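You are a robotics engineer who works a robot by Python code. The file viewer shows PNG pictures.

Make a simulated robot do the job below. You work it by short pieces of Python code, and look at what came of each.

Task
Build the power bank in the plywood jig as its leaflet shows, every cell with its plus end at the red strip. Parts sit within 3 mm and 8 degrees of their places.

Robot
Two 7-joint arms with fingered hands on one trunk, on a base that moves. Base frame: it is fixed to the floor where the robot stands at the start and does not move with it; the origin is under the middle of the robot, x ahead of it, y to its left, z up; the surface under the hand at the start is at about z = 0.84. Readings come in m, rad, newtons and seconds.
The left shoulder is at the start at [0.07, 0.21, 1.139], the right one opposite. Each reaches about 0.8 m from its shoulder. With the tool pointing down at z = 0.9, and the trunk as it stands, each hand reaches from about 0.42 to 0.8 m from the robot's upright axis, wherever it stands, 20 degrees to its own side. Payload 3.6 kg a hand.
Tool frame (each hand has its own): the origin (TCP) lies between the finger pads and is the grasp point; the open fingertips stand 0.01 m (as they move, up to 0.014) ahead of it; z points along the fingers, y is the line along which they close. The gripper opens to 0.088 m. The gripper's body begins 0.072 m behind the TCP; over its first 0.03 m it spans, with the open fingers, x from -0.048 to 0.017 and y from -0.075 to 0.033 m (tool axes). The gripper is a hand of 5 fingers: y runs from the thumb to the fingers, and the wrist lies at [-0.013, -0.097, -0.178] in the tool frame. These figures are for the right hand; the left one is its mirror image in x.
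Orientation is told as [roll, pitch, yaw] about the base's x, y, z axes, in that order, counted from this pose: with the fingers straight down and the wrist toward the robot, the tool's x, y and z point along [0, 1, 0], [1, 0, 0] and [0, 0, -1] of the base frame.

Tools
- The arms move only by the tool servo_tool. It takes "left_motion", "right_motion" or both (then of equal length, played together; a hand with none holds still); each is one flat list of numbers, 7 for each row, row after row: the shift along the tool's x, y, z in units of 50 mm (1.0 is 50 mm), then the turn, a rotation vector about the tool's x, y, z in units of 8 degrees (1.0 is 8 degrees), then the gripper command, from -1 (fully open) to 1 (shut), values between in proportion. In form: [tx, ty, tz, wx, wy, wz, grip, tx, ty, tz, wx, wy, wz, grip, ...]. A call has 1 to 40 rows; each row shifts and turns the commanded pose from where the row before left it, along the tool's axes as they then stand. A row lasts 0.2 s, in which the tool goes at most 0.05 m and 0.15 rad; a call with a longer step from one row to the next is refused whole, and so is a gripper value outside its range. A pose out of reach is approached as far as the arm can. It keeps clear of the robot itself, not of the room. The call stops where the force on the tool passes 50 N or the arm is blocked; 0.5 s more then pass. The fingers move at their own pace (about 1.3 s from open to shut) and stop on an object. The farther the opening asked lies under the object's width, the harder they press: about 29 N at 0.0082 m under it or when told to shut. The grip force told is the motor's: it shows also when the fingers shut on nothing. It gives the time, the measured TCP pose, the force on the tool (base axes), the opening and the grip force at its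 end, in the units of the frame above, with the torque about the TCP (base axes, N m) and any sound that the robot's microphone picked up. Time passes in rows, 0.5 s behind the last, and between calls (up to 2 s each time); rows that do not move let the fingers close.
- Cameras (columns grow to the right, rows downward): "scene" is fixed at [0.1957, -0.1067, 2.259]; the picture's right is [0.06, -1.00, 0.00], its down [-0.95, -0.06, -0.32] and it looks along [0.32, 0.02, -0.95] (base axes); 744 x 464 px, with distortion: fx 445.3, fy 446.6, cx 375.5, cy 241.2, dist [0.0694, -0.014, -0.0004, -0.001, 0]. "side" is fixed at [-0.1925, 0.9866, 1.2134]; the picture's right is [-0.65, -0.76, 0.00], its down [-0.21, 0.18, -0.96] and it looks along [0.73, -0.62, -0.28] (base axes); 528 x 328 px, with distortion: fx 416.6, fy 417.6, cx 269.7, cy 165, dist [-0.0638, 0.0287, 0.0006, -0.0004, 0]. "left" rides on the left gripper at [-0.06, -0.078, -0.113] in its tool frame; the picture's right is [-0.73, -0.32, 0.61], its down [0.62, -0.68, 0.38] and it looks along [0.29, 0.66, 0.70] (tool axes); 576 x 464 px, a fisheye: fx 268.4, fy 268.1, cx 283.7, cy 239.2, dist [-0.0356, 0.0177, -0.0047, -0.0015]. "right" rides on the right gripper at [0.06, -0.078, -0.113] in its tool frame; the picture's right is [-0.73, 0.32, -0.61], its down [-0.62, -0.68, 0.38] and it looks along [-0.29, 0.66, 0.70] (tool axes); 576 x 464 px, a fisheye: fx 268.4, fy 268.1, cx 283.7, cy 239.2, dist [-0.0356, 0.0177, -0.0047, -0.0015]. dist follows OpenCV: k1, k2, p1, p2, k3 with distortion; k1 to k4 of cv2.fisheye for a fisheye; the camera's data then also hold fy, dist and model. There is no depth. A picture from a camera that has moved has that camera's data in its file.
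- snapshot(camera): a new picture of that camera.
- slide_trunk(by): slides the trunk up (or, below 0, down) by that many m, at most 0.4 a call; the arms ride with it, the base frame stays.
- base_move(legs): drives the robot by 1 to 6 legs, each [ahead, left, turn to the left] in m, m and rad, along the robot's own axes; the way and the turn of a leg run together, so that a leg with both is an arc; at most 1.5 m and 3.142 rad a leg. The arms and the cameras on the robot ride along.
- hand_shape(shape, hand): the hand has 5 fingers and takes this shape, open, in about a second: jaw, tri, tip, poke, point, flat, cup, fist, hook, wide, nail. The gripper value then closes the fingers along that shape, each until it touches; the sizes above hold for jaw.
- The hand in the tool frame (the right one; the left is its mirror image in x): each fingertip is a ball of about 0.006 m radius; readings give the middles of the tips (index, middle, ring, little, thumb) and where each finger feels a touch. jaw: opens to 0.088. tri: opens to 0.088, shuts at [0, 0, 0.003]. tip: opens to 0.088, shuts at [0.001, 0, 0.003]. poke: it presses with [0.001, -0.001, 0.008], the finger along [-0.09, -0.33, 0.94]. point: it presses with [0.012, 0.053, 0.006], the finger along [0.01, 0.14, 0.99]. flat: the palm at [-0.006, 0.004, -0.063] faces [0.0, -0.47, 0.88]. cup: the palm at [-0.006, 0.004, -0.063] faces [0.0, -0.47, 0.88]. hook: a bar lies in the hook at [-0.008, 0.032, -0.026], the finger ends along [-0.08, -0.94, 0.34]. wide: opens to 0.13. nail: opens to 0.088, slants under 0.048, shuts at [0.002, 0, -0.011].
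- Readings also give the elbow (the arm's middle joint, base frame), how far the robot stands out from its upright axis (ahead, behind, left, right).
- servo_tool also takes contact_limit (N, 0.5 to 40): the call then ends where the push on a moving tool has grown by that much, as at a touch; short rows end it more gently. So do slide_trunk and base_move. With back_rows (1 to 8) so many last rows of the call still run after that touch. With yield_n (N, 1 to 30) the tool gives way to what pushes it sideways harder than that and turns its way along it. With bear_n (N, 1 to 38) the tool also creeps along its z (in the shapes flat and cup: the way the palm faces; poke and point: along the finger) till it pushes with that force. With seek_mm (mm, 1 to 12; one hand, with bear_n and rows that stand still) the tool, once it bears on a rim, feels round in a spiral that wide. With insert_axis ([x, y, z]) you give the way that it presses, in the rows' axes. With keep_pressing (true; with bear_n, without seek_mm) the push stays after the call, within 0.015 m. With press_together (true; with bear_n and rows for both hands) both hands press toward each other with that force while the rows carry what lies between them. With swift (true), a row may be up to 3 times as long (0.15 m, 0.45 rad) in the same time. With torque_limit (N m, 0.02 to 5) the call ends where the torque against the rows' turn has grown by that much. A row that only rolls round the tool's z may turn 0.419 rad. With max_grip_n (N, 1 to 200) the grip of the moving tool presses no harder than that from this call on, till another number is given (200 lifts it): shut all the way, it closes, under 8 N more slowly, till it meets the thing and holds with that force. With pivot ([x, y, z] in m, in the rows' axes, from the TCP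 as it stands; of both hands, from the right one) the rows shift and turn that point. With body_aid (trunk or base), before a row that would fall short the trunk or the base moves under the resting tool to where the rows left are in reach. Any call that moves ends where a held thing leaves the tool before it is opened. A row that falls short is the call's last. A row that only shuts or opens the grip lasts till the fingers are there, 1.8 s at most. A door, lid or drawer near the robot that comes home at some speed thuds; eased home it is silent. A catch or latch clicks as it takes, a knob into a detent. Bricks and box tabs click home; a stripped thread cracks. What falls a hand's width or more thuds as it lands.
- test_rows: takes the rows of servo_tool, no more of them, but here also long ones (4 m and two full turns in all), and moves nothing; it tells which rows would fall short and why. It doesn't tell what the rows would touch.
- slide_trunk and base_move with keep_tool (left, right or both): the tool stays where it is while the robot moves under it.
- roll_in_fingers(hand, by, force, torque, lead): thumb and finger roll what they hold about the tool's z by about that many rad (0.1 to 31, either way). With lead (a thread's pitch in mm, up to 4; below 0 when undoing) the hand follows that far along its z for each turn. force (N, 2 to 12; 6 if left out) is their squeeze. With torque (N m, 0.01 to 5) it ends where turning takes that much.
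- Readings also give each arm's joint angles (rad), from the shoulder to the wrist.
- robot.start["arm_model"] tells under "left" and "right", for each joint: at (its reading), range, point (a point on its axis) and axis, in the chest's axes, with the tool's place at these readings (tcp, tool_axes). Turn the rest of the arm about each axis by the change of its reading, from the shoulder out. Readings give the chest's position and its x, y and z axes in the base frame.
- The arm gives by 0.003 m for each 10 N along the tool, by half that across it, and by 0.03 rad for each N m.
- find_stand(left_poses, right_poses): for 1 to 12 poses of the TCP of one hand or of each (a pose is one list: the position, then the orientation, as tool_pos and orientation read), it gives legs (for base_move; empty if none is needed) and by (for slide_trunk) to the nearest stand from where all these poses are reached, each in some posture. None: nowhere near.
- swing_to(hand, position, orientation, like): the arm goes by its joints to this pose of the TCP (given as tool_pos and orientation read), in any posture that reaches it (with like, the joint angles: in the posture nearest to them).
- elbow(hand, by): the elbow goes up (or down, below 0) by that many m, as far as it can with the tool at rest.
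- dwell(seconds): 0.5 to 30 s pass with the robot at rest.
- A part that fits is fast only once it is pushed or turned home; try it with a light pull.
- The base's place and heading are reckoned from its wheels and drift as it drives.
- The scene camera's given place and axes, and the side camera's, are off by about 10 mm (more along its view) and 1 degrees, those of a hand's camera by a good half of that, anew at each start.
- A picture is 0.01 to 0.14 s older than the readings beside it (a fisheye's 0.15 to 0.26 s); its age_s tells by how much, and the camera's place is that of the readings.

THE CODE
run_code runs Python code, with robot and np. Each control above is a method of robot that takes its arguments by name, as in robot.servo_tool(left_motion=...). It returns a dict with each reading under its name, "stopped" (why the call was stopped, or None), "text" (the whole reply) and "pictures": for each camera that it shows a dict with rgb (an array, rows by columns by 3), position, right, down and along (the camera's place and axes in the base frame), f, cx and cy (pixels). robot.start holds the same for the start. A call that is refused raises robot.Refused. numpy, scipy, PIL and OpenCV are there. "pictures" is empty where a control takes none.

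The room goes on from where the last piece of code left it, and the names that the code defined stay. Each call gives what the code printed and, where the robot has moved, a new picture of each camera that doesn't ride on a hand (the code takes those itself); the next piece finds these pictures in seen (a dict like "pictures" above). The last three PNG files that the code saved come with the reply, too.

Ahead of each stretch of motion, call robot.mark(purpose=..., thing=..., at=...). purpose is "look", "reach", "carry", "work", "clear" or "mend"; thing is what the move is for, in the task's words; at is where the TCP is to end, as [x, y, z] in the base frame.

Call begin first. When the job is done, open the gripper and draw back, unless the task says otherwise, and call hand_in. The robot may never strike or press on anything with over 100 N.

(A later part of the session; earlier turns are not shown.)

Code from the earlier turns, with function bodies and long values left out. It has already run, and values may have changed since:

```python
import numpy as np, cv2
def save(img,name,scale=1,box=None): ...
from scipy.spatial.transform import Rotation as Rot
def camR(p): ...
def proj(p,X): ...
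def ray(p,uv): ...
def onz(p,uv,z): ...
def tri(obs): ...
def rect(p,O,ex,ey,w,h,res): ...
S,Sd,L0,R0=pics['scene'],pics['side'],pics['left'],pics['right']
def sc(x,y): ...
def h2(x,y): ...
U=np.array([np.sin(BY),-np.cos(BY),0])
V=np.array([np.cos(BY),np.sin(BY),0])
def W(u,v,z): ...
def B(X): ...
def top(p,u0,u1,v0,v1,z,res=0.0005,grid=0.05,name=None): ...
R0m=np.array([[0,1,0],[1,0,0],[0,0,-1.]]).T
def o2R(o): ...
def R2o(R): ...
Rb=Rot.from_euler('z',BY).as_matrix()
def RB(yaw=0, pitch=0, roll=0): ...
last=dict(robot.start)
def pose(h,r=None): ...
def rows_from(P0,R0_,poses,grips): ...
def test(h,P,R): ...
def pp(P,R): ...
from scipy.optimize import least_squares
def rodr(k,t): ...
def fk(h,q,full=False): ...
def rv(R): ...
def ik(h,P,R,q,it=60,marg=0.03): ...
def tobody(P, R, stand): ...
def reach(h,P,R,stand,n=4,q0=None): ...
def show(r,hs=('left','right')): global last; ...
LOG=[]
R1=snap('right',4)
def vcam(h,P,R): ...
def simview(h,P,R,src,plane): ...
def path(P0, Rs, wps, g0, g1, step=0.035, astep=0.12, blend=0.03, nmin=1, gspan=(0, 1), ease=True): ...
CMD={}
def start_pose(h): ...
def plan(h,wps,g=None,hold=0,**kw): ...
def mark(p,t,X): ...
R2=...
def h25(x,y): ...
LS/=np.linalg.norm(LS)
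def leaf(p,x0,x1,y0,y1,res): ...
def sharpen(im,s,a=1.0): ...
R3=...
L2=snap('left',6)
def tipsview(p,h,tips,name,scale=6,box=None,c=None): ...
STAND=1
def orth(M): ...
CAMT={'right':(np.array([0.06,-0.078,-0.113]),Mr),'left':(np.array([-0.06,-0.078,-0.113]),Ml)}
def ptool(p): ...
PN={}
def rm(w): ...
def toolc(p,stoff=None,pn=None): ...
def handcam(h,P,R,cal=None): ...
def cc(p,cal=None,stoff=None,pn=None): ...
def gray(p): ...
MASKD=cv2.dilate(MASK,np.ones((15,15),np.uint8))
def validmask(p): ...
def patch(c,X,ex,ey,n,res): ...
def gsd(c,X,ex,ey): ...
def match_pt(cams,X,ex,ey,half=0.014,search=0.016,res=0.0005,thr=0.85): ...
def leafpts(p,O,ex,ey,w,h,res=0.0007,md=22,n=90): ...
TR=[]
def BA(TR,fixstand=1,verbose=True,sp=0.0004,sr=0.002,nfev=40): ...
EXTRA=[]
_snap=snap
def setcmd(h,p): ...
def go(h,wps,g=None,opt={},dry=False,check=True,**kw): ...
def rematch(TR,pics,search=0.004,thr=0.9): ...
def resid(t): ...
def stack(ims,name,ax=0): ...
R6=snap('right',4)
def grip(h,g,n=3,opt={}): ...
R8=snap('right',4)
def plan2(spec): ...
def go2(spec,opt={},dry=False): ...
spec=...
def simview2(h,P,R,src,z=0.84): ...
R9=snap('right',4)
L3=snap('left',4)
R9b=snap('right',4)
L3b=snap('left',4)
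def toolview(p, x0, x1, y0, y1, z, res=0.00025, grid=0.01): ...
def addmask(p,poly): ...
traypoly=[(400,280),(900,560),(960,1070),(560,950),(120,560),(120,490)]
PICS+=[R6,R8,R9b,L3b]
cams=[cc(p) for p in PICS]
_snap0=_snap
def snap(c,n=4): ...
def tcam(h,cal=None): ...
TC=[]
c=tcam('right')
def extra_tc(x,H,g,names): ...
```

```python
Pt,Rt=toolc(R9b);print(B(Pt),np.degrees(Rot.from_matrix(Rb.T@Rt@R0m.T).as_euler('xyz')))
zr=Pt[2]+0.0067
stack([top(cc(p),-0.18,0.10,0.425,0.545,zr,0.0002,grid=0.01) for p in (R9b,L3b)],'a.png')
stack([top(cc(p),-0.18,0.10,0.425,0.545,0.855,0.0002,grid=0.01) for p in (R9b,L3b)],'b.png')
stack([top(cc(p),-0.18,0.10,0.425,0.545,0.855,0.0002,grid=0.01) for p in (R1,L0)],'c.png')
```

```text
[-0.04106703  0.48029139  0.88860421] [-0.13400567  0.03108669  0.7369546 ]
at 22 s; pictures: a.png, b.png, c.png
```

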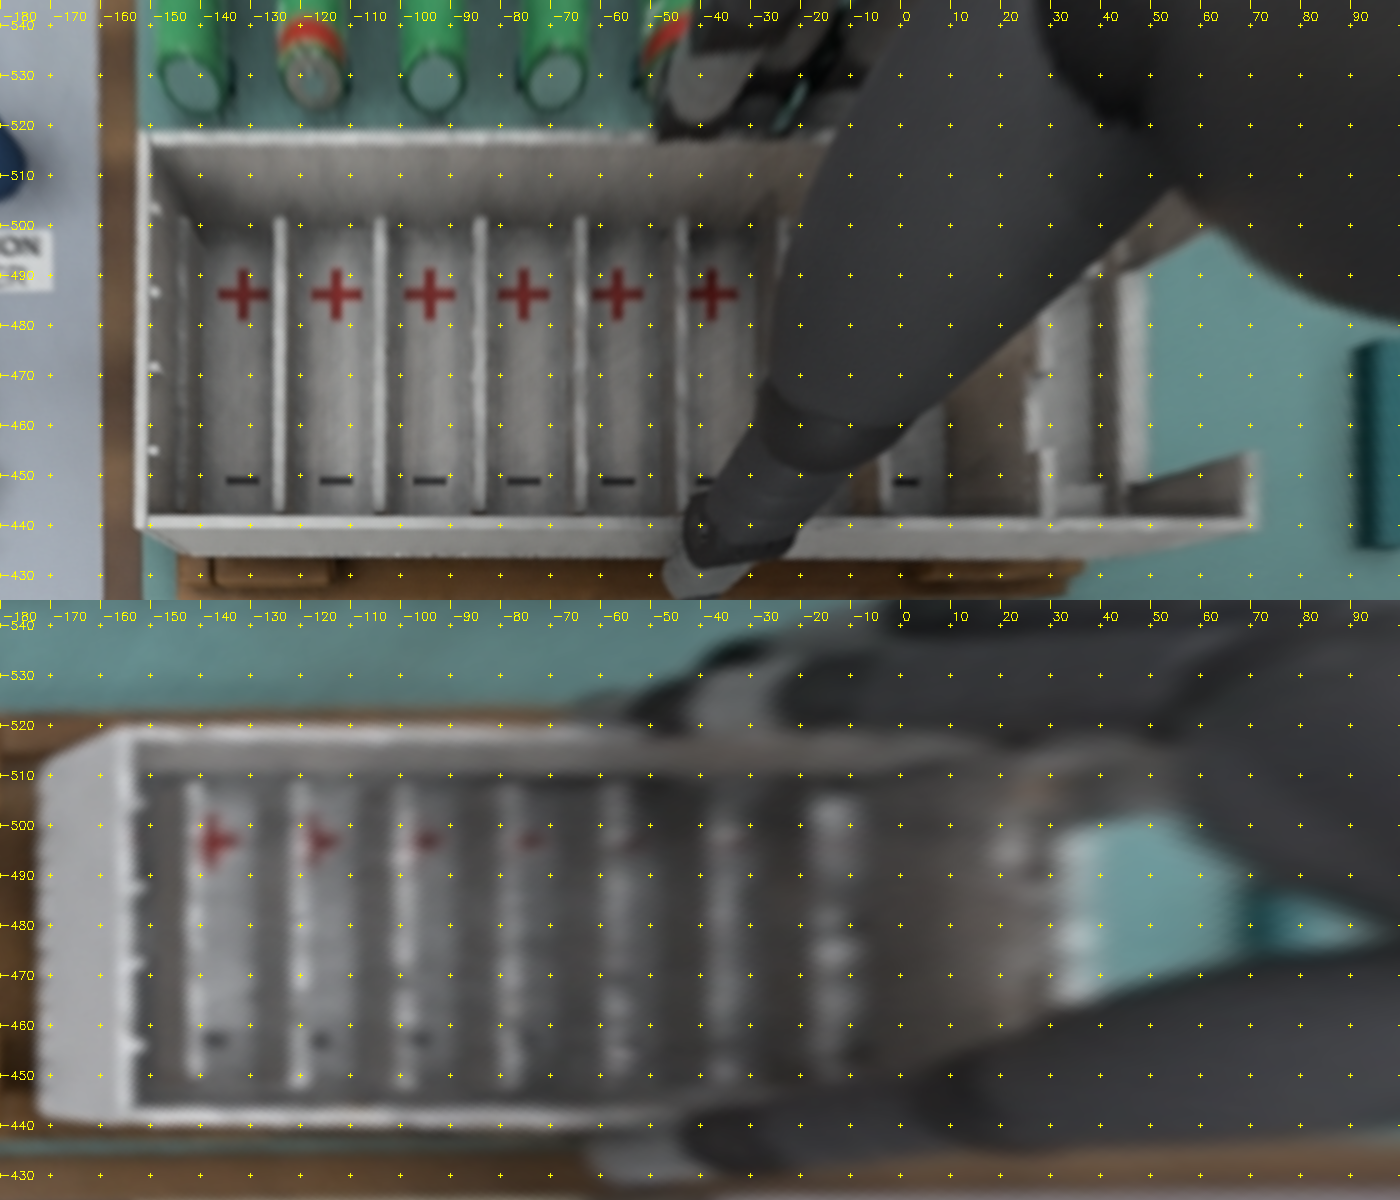

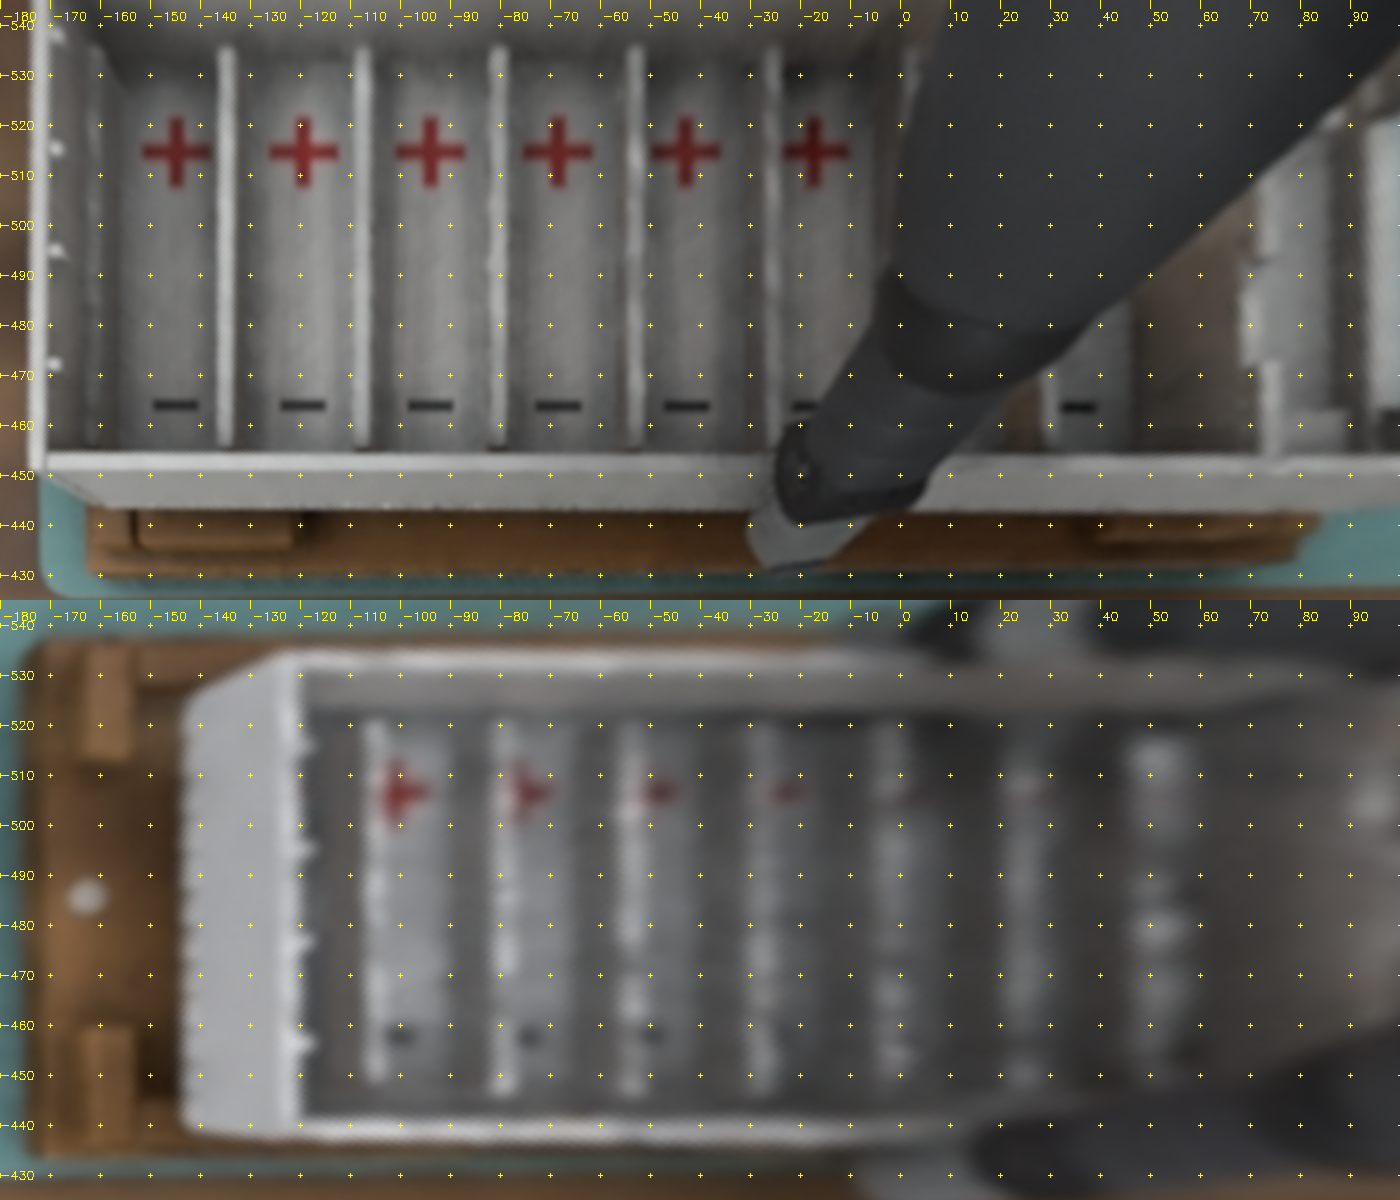

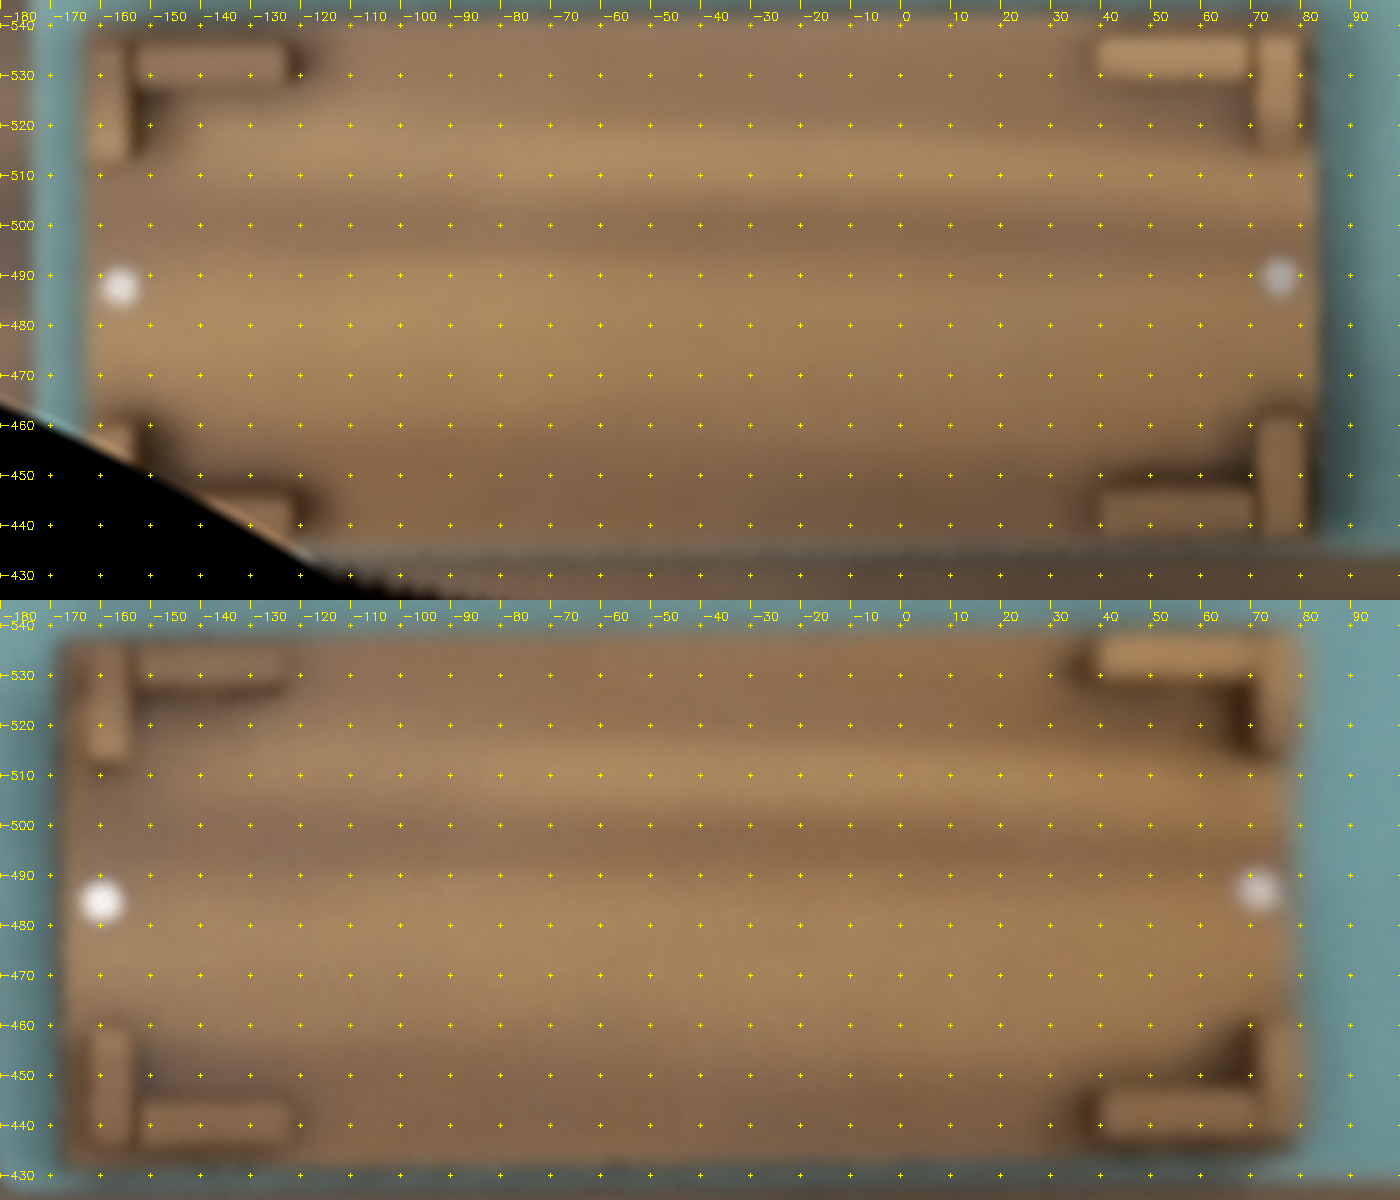

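```python
def dR(yaw=0,pitch=0,roll=0): return Rb@Rot.from_euler('xyz',np.radians([roll,pitch,yaw])).as_matrix()@Rb.T
def rel(h,du=0,dv=0,dz=0,yaw=0,pitch=0,roll=0):
    P,R=CMD[h];return (P+W(du,dv,dz),dR(yaw,pitch,roll)@R)
def resect(p,TRs=None,search=0.005,thr=0.85,sp=0.001,sr=0.003,verbose=True):
    # localise one hand picture against the fixed map
    obs=[]
    for rep in range(2):
        c=cc(p);obs=[]
        for t in (TRs or TR):
            if not(t.get('since',0)<=p['t']<=t.get('until',1e9)) or max(t.get('sd',[0]))>0.006: continue
            ex,ey=t.get('axes',(U,LS));hf=t.get('half',0.014);X=t['X']
            if (X-c['position'])@c['along']<0.02:continue
            n=int(hf/0.0005);a,v=patch(c,X,ex,ey,n,0.0005)
            if v.min()==0:continue
            g=gsd(c,X,ex,ey)
            if g>hf/3:continue
            refs=[(np.linalg.norm(np.cross(ray(c,proj(c,X)),ray(REFC(i),uv)))+gsd(REFC(i),X,ex,ey)/0.002,i,uv) for i,uv in t['obs'] if i!=p['id']]
            if not refs:continue
            _,i,uv=min(refs,key=lambda a:a[0]);c0=REFC(i);nrm=np.cross(ex,ey);rr=ray(c0,uv);X0=c0['position']+rr*((X-c0['position'])@nrm)/(rr@nrm)
            T=patch(c0,X0,ex,ey,n,0.0005)[0];m=int((search if rep==0 else 0.002)/0.0005);I=patch(c,X,ex,ey,n+m,0.0005)[0]
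            rr=cv2.matchTemplate(I,T,cv2.TM_CCOEFF_NORMED);j,i=np.unravel_index(rr.argmax(),rr.shape)
            if rr[j,i]<thr or min(i,j)==0 or max(i,j)==2*m:continue
            dx=0.5*(rr[j,i-1]-rr[j,i+1])/(rr[j,i-1]-2*rr[j,i]+rr[j,i+1]);dy=0.5*(rr[j-1,i]-rr[j+1,i])/(rr[j-1,i]-2*rr[j,i]+rr[j+1,i])
            obs.append((t,proj(c,X+(i+dx-m)*0.0005*ex+(j+dy-m)*0.0005*ey)))
        if not obs: print('no matches');return
        Xs=np.array([t['X'] for t,_ in obs]);uv=np.array([q for _,q in obs])
        f=lambda n_:np.r_[((proj(cc(p,pn=n_),Xs)-uv)/0.3).ravel(),n_[:3]/sp,n_[3:]/sr]
        s=least_squares(f,PN.get(p['id'],np.zeros(6)),x_scale=1e-3,loss='soft_l1',f_scale=1.5);PN[p['id']]=s.x
    e=np.linalg.norm(proj(cc(p),Xs)-uv,axis=1);sd=np.sqrt(np.diag(np.linalg.inv(s.jac.T@s.jac)))
    p['robs']=obs
    P,R=toolc(p)
    if verbose:print(p['cam'],p['id'],'n',len(obs),'med',round(np.median(e),2),'corr',np.round(B(s.x[:3])*1000,1),np.round(np.degrees(B(s.x[3:])),2),'sd',np.round(sd[:3]*1000,1),'tool',np.round(B(P)*1000,1),np.round(np.degrees(Rot.from_matrix(Rb.T@R@R0m.T).as_euler('xyz')),2))
_RC={}
def REFC(i):
    if i not in _RC:_RC[i]=cc(LOG[i])
    return _RC[i]
CMD['right']=toolc(R9b)
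r=go('right',[rel('right',0.0015,0.0074,-0.0135,yaw=1.05,roll=1.4)],nmin=3)
R10=snap('right');L4=snap('left');addmask(R10,traypoly);L4['mask']=L3b['mask']
resect(R10);resect(L4);print(B(CMD['right'][0]))
zr=toolc(R10)[0][2]+0.0067
stack([top(cc(p),-0.18,0.10,0.425,0.545,zr,0.0002,grid=0.01) for p in (R10,L4)],'a.png')
stack([top(cc(p),-0.18,0.10,0.425,0.545,0.856,0.0002,grid=0.01) for p in (R10,L4)],'b.png')
```

```text
right uvz [-39.  490.1 874.2] rpy [ 1.3 -0.1  1.5] F [ 0.  -1.1 -2. ] w 0.0785 gf 16.4 q [1.815, -0.209, -2.035, 1.676, 1.213, -1.414, 2.292]
{'time_s': 23.4, "right joints allow a turn about the tool's z of": [0.349, -1.745]} {'right_touch': [[0.0054, 0.0394, -0.0062], [-0.0099, 0.0383, 0.0042], [-0.0224, 0.0389, 0.0014], [-0.0359, 0.0379, -0.0063], [0.0001, -0.0417, -0.0072]]}
  err mm [ 0.5  2.4 -0.9] deg [ 0.13  0.06 -0.3 ]
right 22 n 99 med 0.09 corr [-0.4 -2.   1.6] [-0.18 -0.09 -0.26] sd [0.1 0.3 0.3] tool [-41.  488.  876.6] [1.15 0.12 1.46]
left 23 n 20 med 0.24 corr [0.  0.5 1.2] [0.17 0.   0.04] sd [0.2 0.3 0.4] tool [-227.   531.8  956.8] [  0.44  -0.09 -79.97]
[-0.03956703  0.48769139  0.87510421]
at 23 s; pictures: scene, side, a.png, b.png
```

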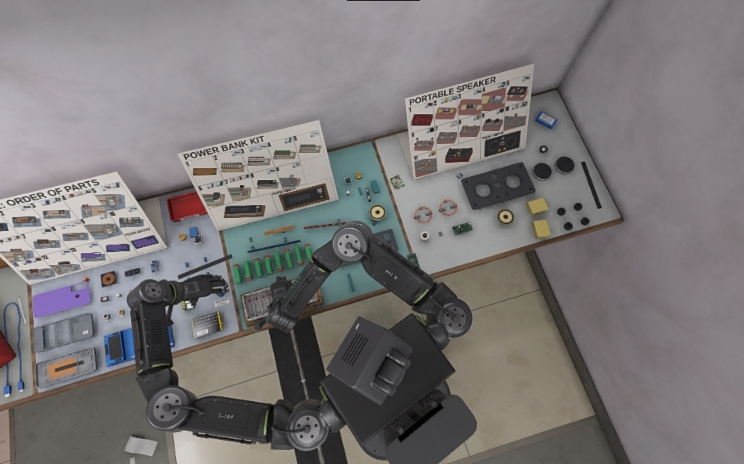

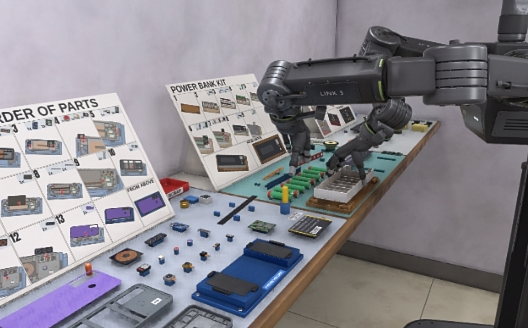

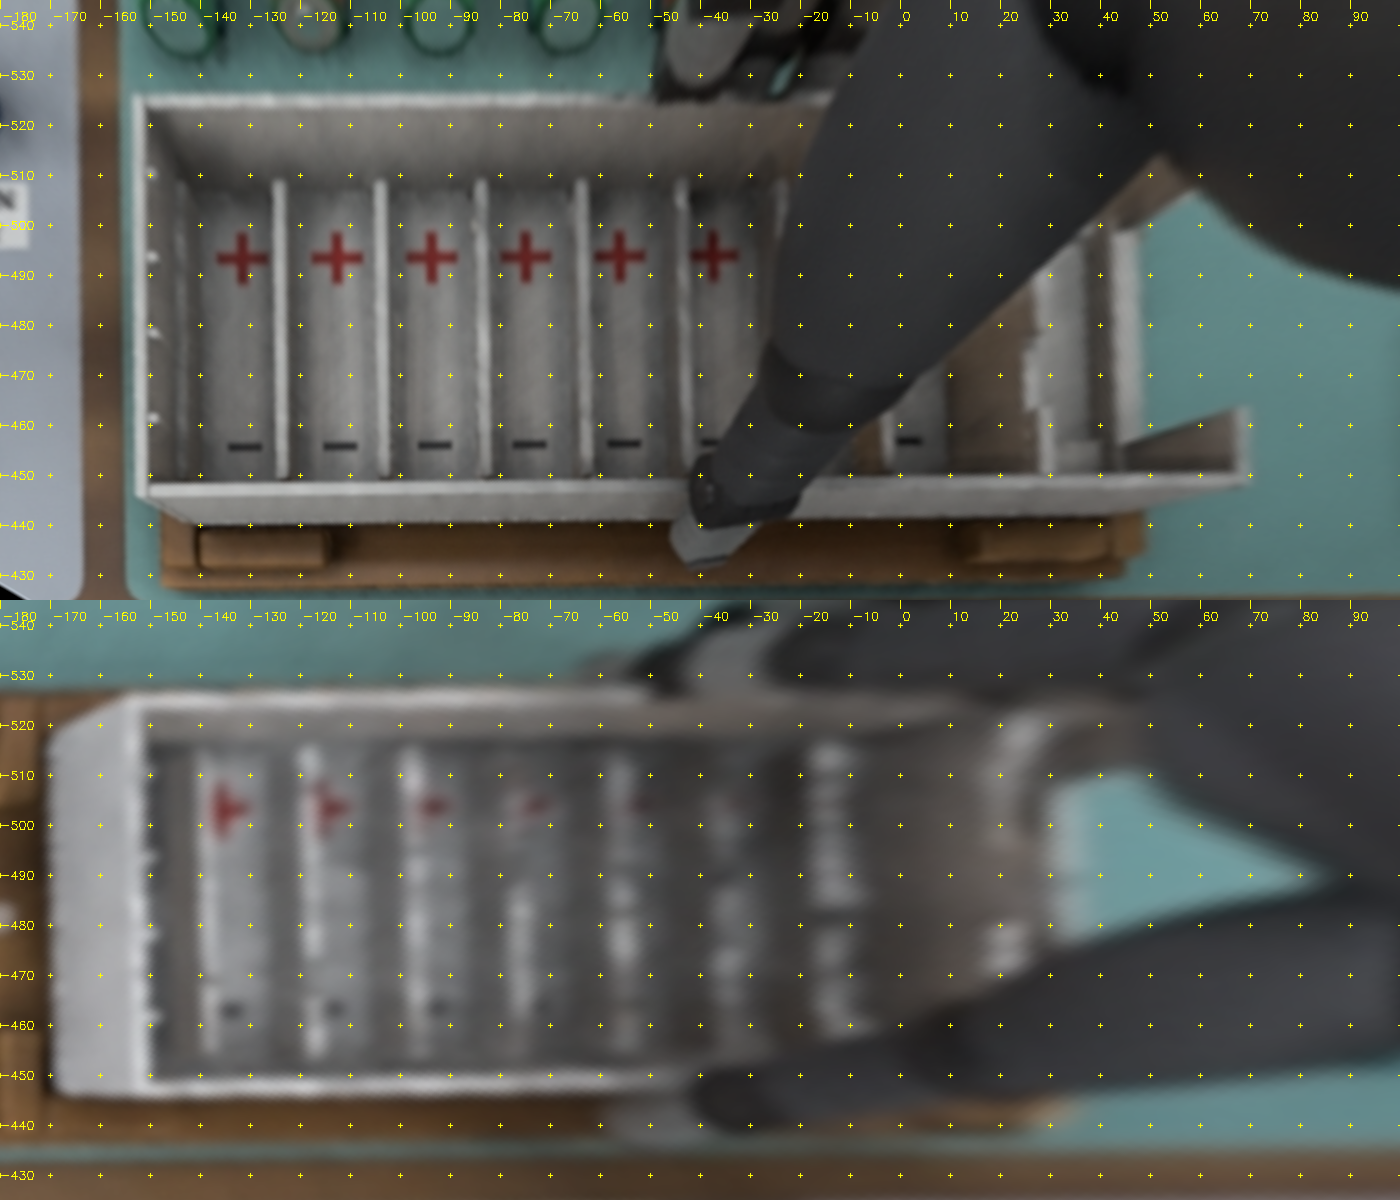

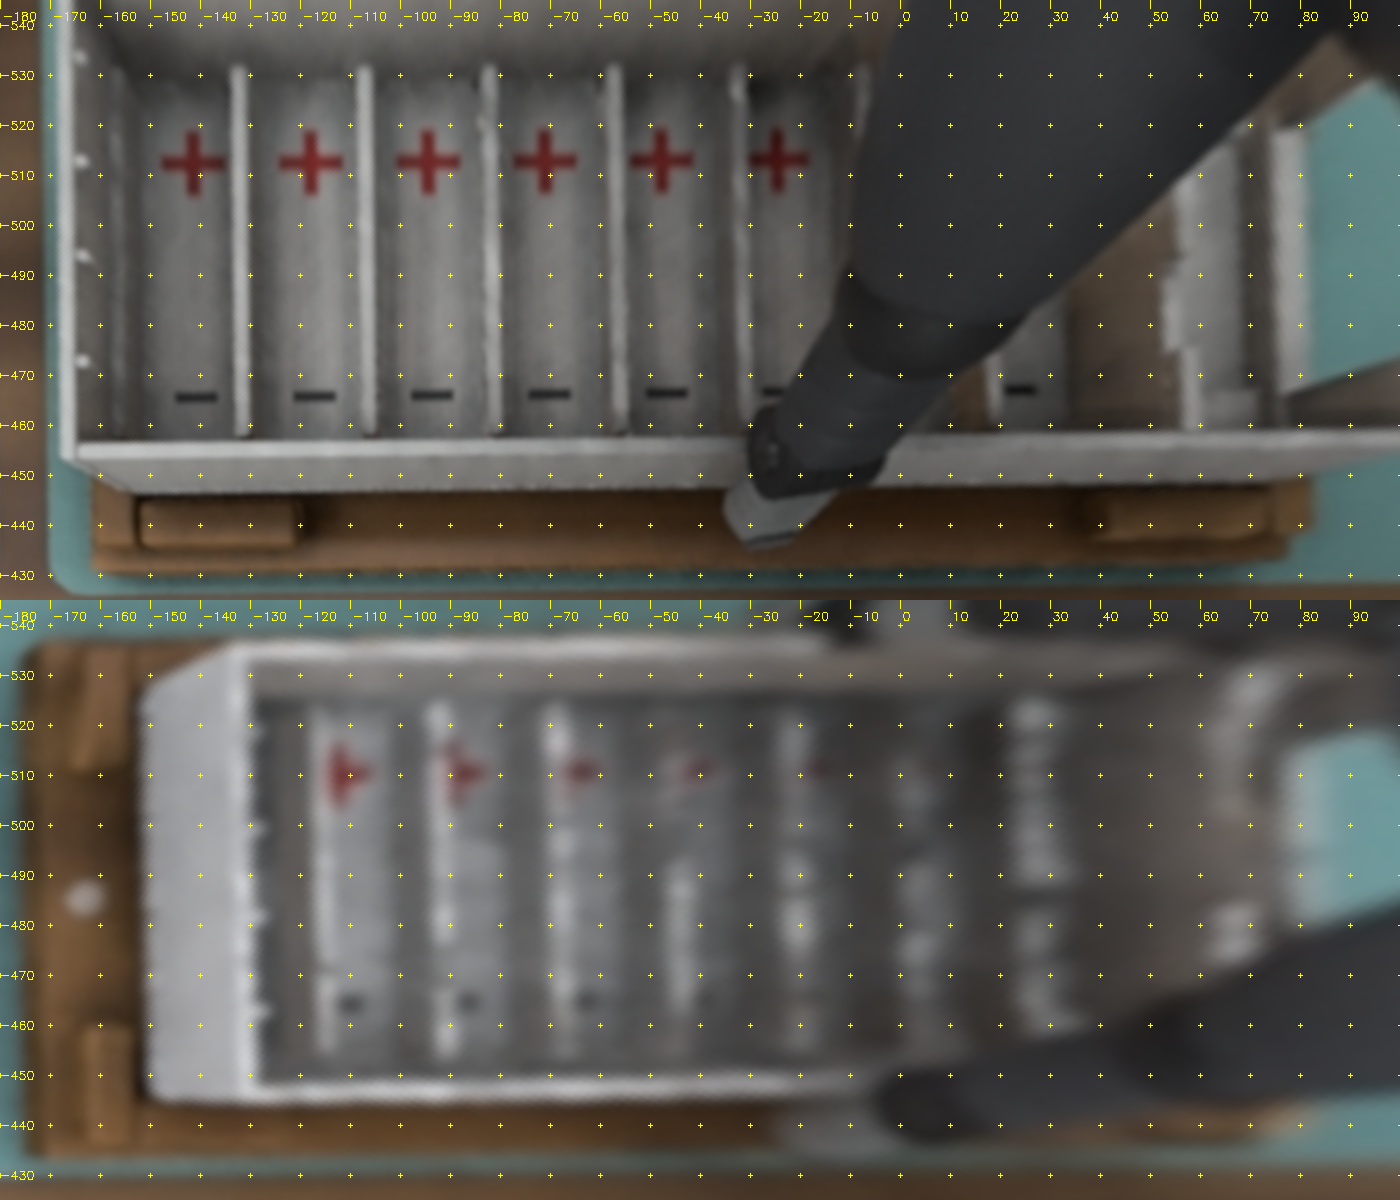

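```python
CMD['right']=toolc(R10)
r=go('right',[rel('right',0.0011,0.0002,-0.001),rel('right',0.0011,0.0002,-0.016)],step=0.002,blend=0.0005,ease=False,opt=dict(contact_limit=3))
R11=snap('right');L5=snap('left');addmask(R11,traypoly);L5['mask']=L3b['mask']
resect(R11);resect(L5)
stack([top(cc(p),-0.18,0.10,0.425,0.545,0.871,0.0002,grid=0.01) for p in (R11,L5)],'a.png')
stack([top(cc(p),-0.18,0.10,0.425,0.545,0.856,0.0002,grid=0.01) for p in (R11,L5)],'b.png')
```

```text
STOPPED stopped in row 8 (right hand): the force on the tool changed by as much as was asked; the commanded pose now lies on the row's line, as far along as the tool got
right uvz [-38.6 489.8 866.5] rpy [ 1.3 -0.5  1.6] F [ 0.6 -1.1 -1.8] w 0.0784 gf 16.1 q [1.796, -0.215, -2.049, 1.67, 1.19, -1.412, 2.304]
{'time_s': 25.5, "right joints allow a turn about the tool's z of": [0.349, -1.745], 'heard': 'snap', 'stopped in row 8 (right hand)': "the force on the tool changed by as much as was asked; the commanded pose now lies on the row's line, as far along as the tool got"} {'right_touch': [[0.005, 0.0385, -0.006], [-0.01, 0.038, 0.0038], [-0.0235, 0.0381, 0.0013], [-0.0355, 0.0369, -0.0071], [0.0002, -0.0424, -0.0067]]}
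  err mm [1.3 1.6 5.9] deg [0.58 0.13 0.14]
right 24 n 100 med 0.09 corr [-1.2 -2.2 -1.2] [-0.14  0.03  0.02] sd [0.1 0.3 0.3] tool [-39.7 488.6 866.8] [ 1.15 -0.25  1.63]
left 25 n 20 med 0.23 corr [-0.2  0.3  0.8] [ 0.16 -0.01  0.06] sd [0.2 0.3 0.4] tool [-227.1  531.5  956.4] [  0.43  -0.1  -79.96]
at 25 s; pictures: scene, side, a.png, b.png
```

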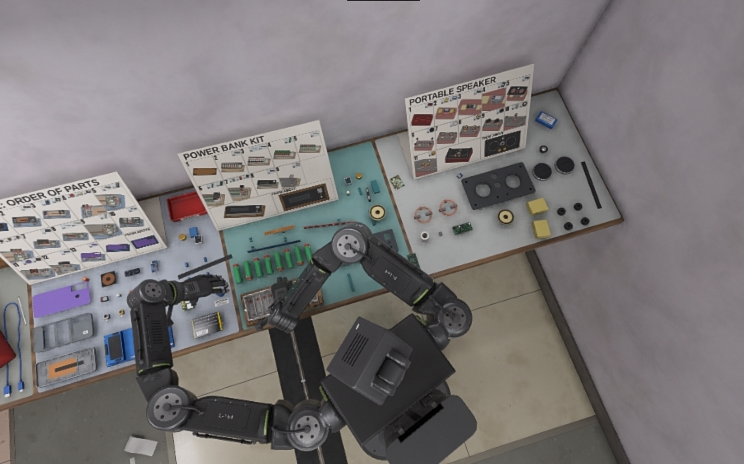

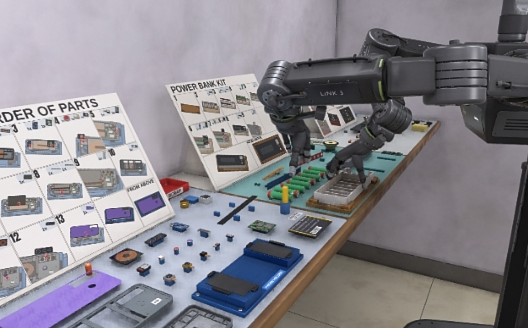

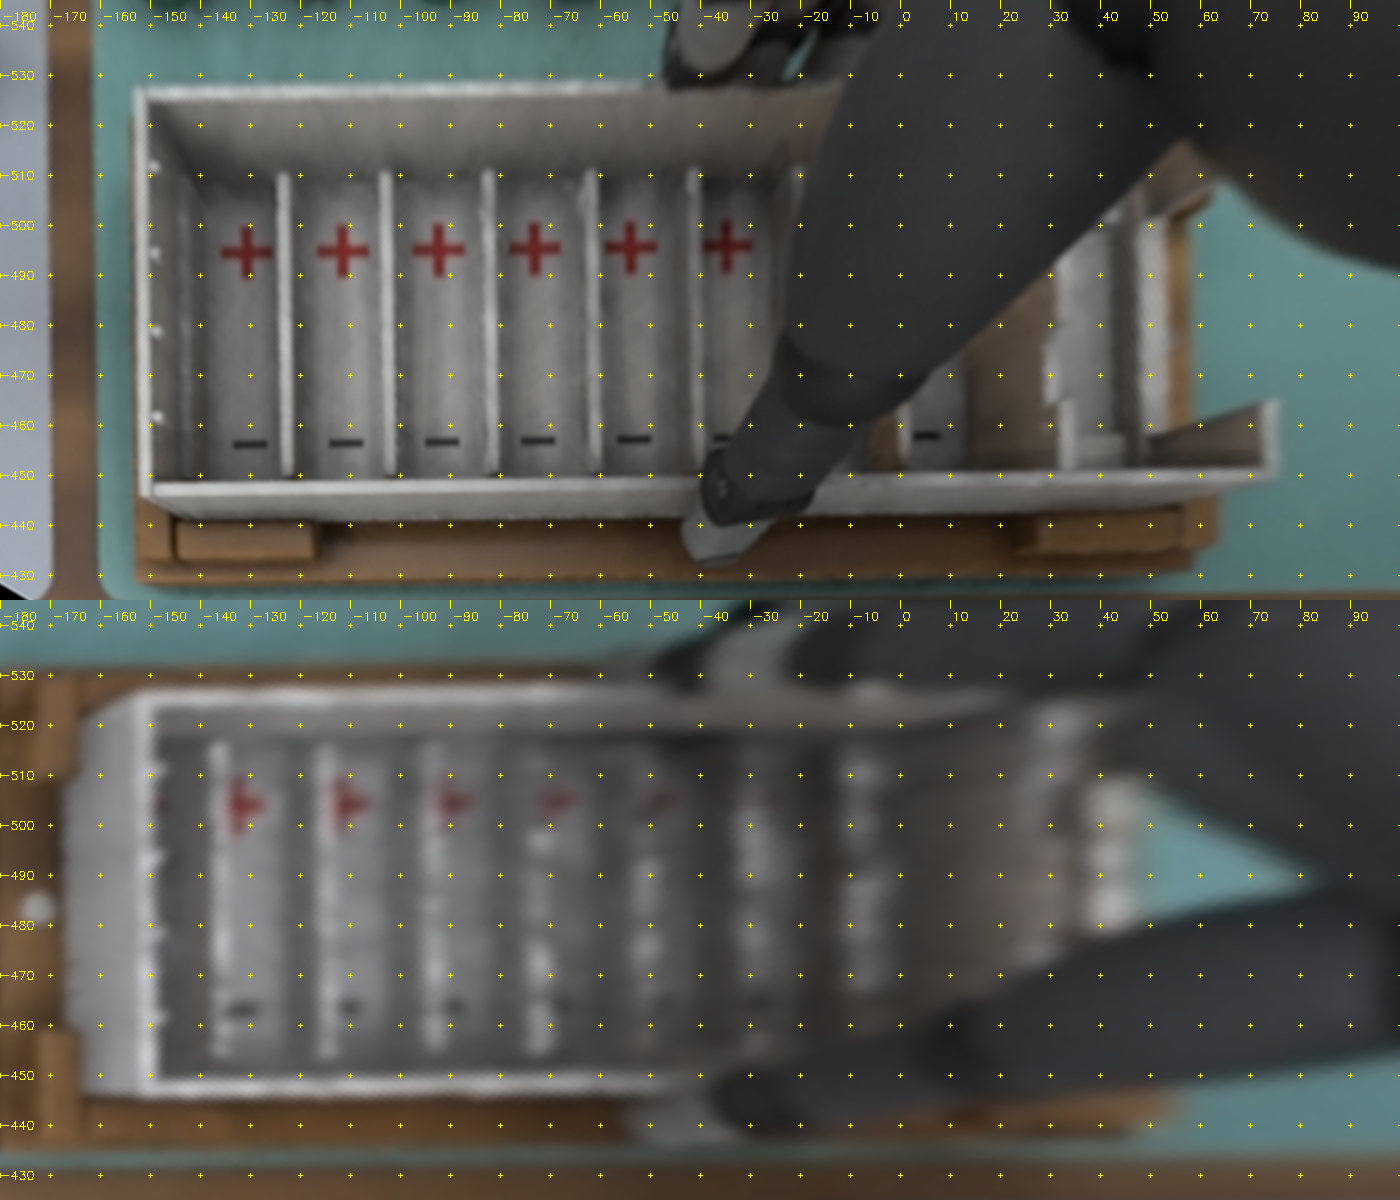

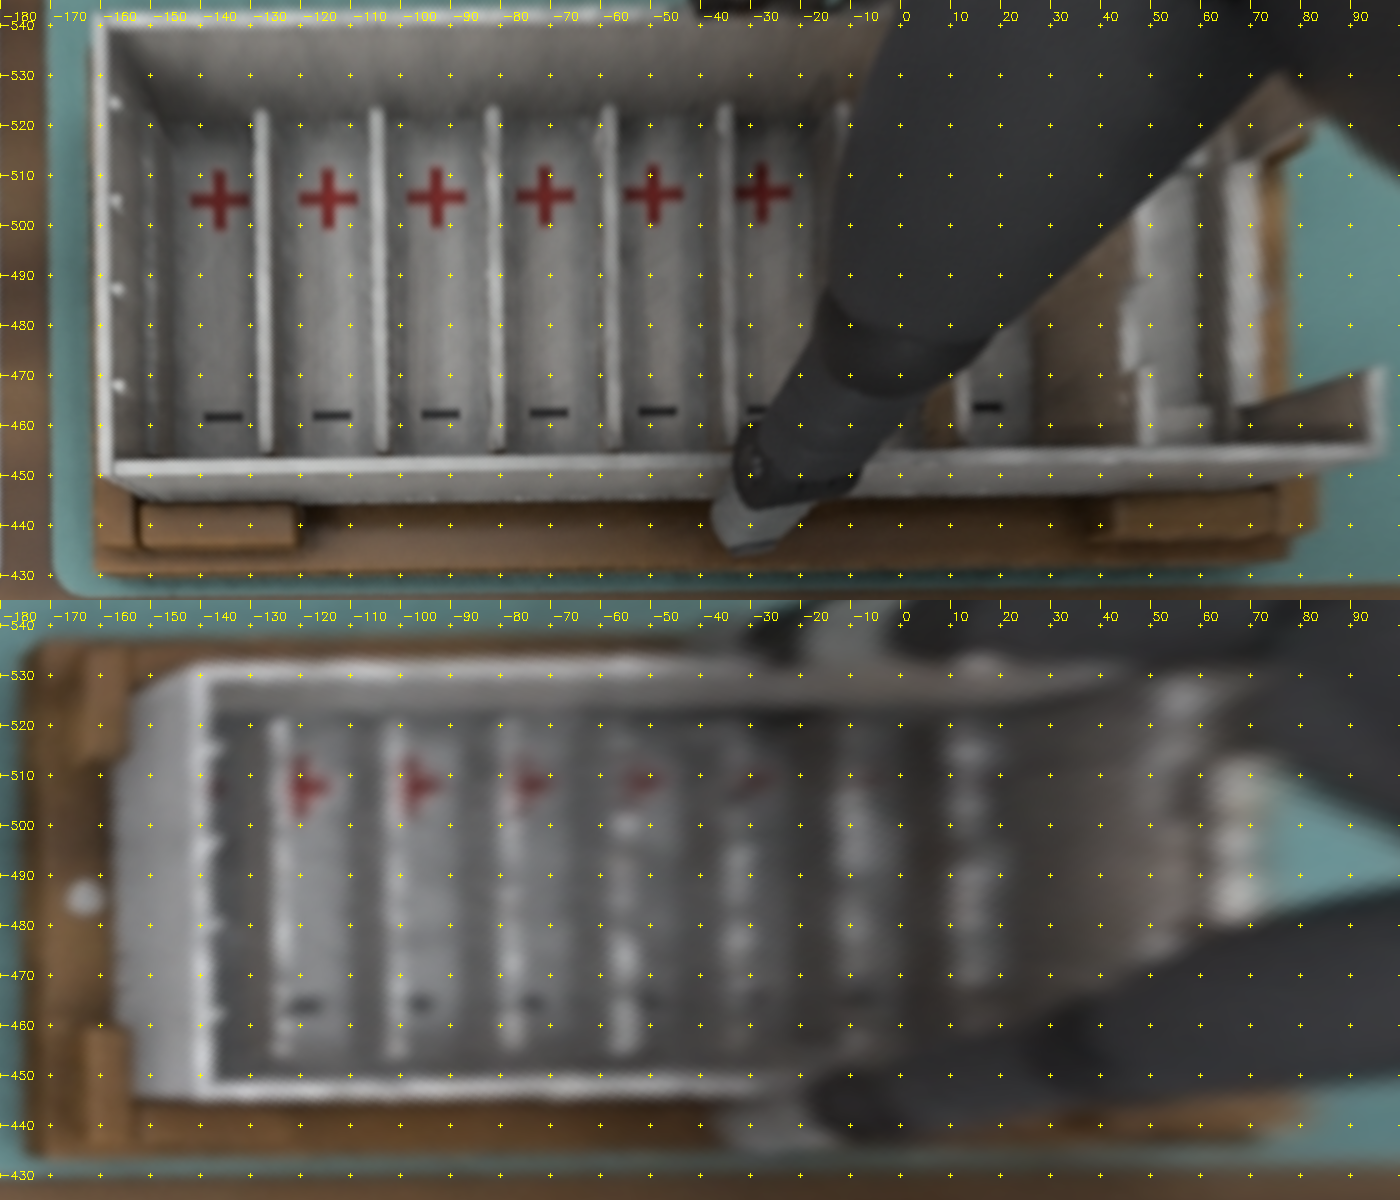

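```python
CMD['right']=toolc(R11)
r=go('right',[rel('right',0,0,-0.005)],step=0.001,ease=False,opt=dict(contact_limit=6))
R12=snap('right');L6=snap('left');addmask(R12,traypoly);L6['mask']=L3b['mask']
resect(R12);resect(L6)
stack([top(cc(p),-0.18,0.10,0.425,0.545,0.871,0.0002,grid=0.01) for p in (R12,L6)],'a.png')
save(snap('side')['rgb'],'b.png',10,(290,150,400,230))
```

```text
STOPPED stopped in row 5 (right hand): the force on the tool changed by as much as was asked; the commanded pose now lies on the row's line, as far along as the tool got
right uvz [-38.5 489.8 866.4] rpy [ 1.3 -0.5  1.6] F [-0.1 -0.4  0. ] w 0.0783 gf 16.2 q [1.792, -0.213, -2.047, 1.672, 1.189, -1.415, 2.302]
{'time_s': 27.0, "right joints allow a turn about the tool's z of": [0.349, -1.745], 'stopped in row 5 (right hand)': "the force on the tool changed by as much as was asked; the commanded pose now lies on the row's line, as far along as the tool got"} {'right_touch': [[0.0045, 0.0389, -0.0066], [-0.0095, 0.0372, 0.0037], [-0.0231, 0.0378, 0.0013], [-0.0356, 0.0366, -0.0076], [0.0014, -0.0426, -0.0068]]}
  err mm [1.2 1.3 4.6] deg [ 0.2   0.11 -0.03]
right 26 n 99 med 0.09 corr [-1.2 -2.1 -1.3] [-0.09  0.07  0.01] sd [0.1 0.3 0.3] tool [-39.5 488.6 866.7] [ 1.19 -0.31  1.65]
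left 27 n 19 med 0.19 corr [-0.2  0.2  0.9] [0.19 0.   0.06] sd [0.2 0.3 0.4] tool [-227.   531.4  956.4] [  0.45  -0.09 -79.97]
at 27 s; pictures: scene, side, a.png, b.png
```

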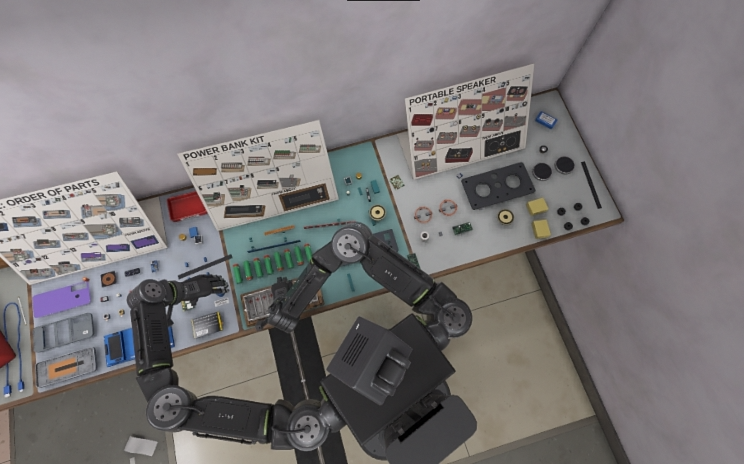

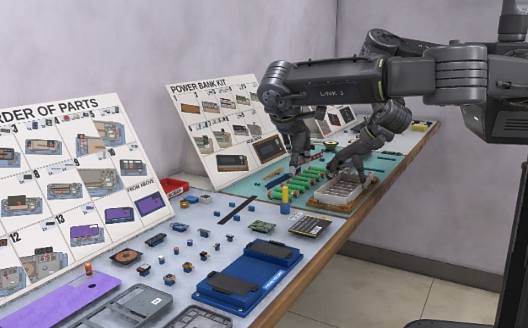

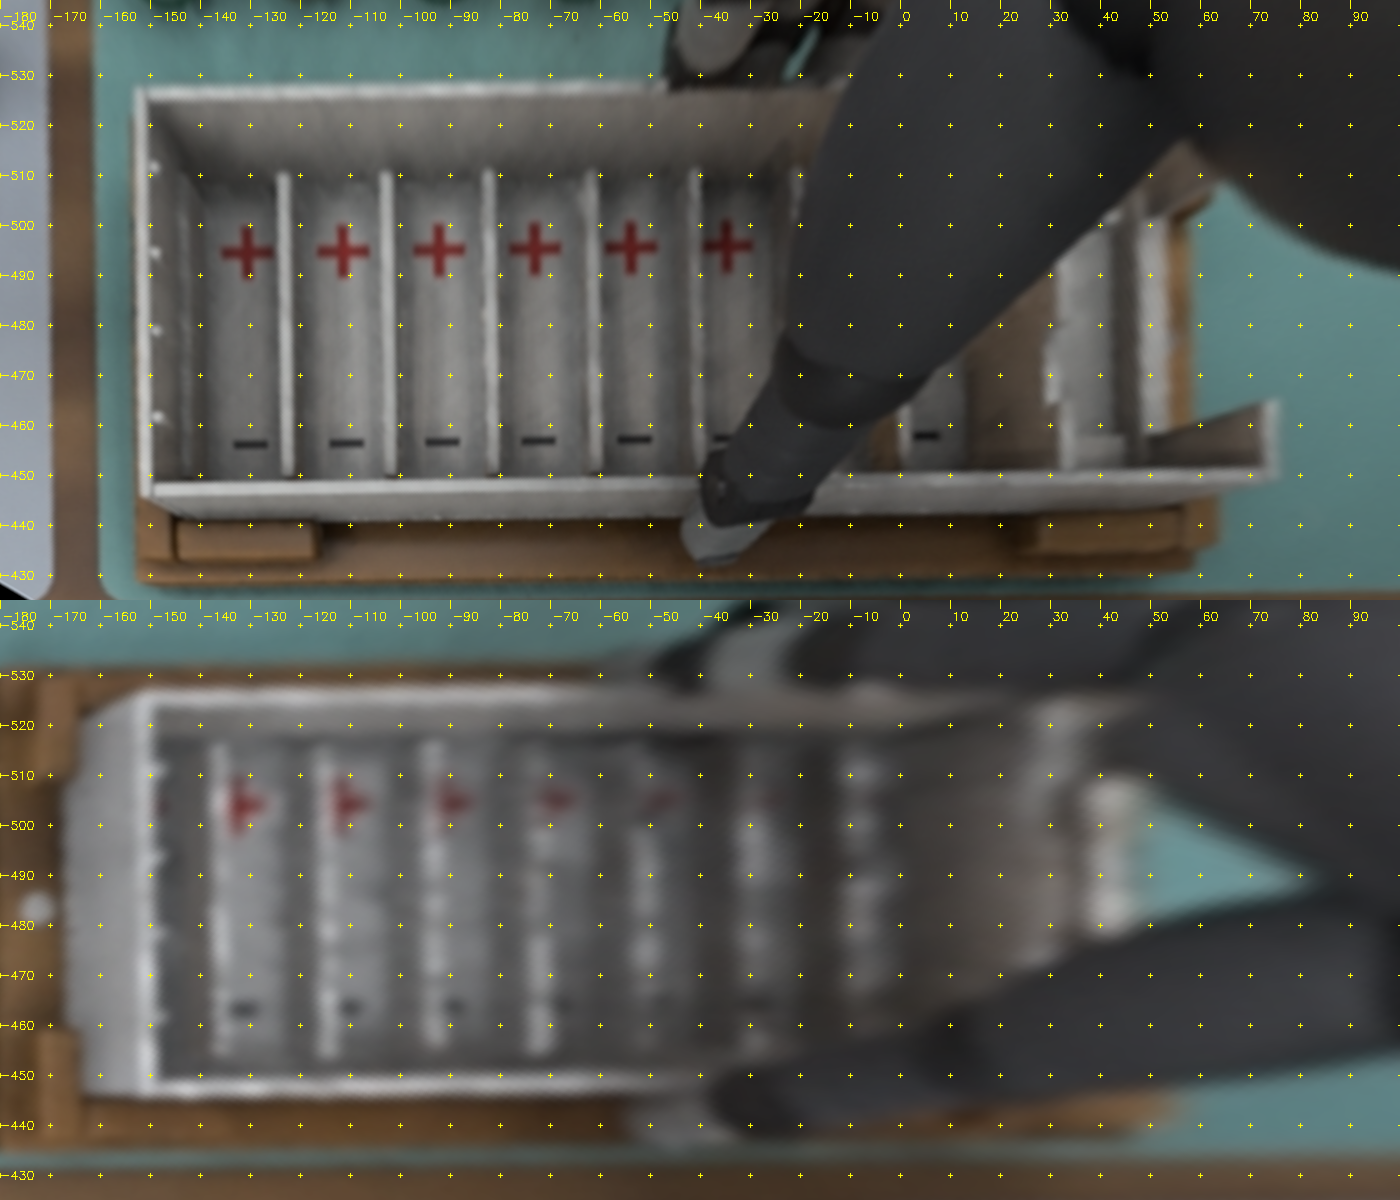

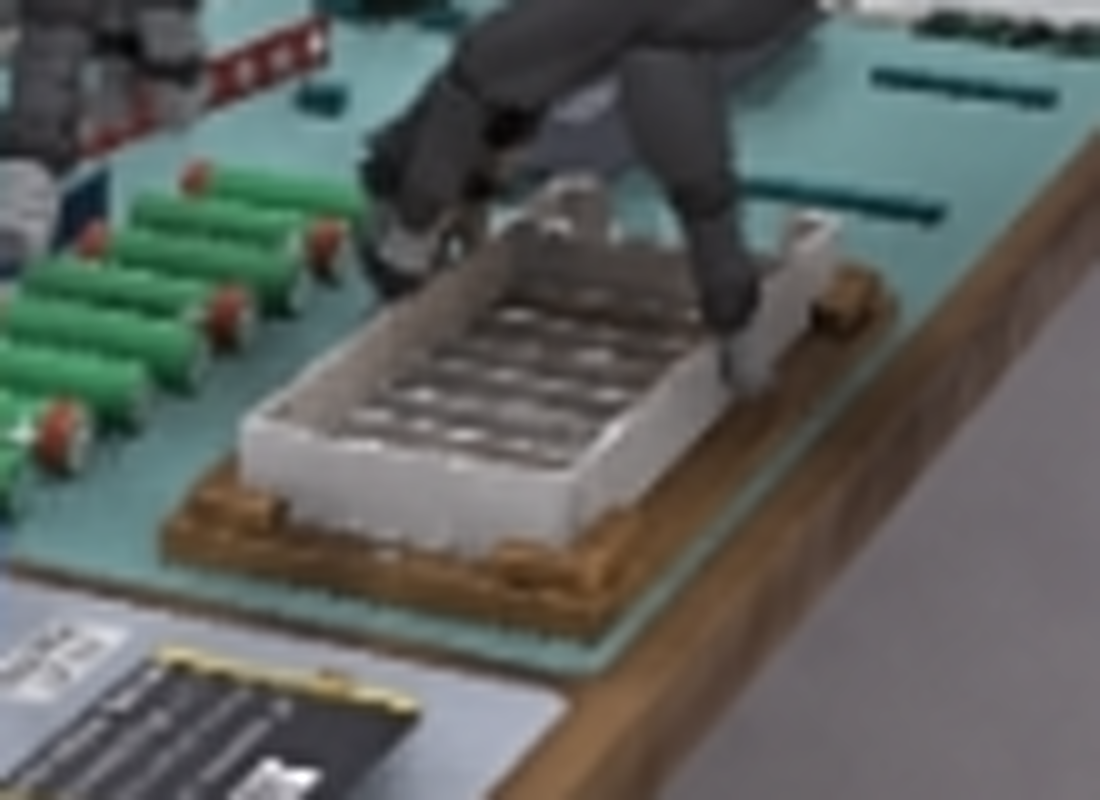

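```python
stack([top(cc(p),-0.14,0.07,0.655,0.695,z,0.00015,grid=0.01) for p,z in ((R2,0.84),(R2,0.857),(R12,0.84),(R12,0.857))],'a.png')
stack([top(cc(p),0.065,0.275,0.665,0.725,z,0.00015,grid=0.01) for p,z in ((R3,0.84),(R3,0.857),(R0,0.857))],'b.png')
```

```text
at 27 s; pictures: a.png, b.png
```

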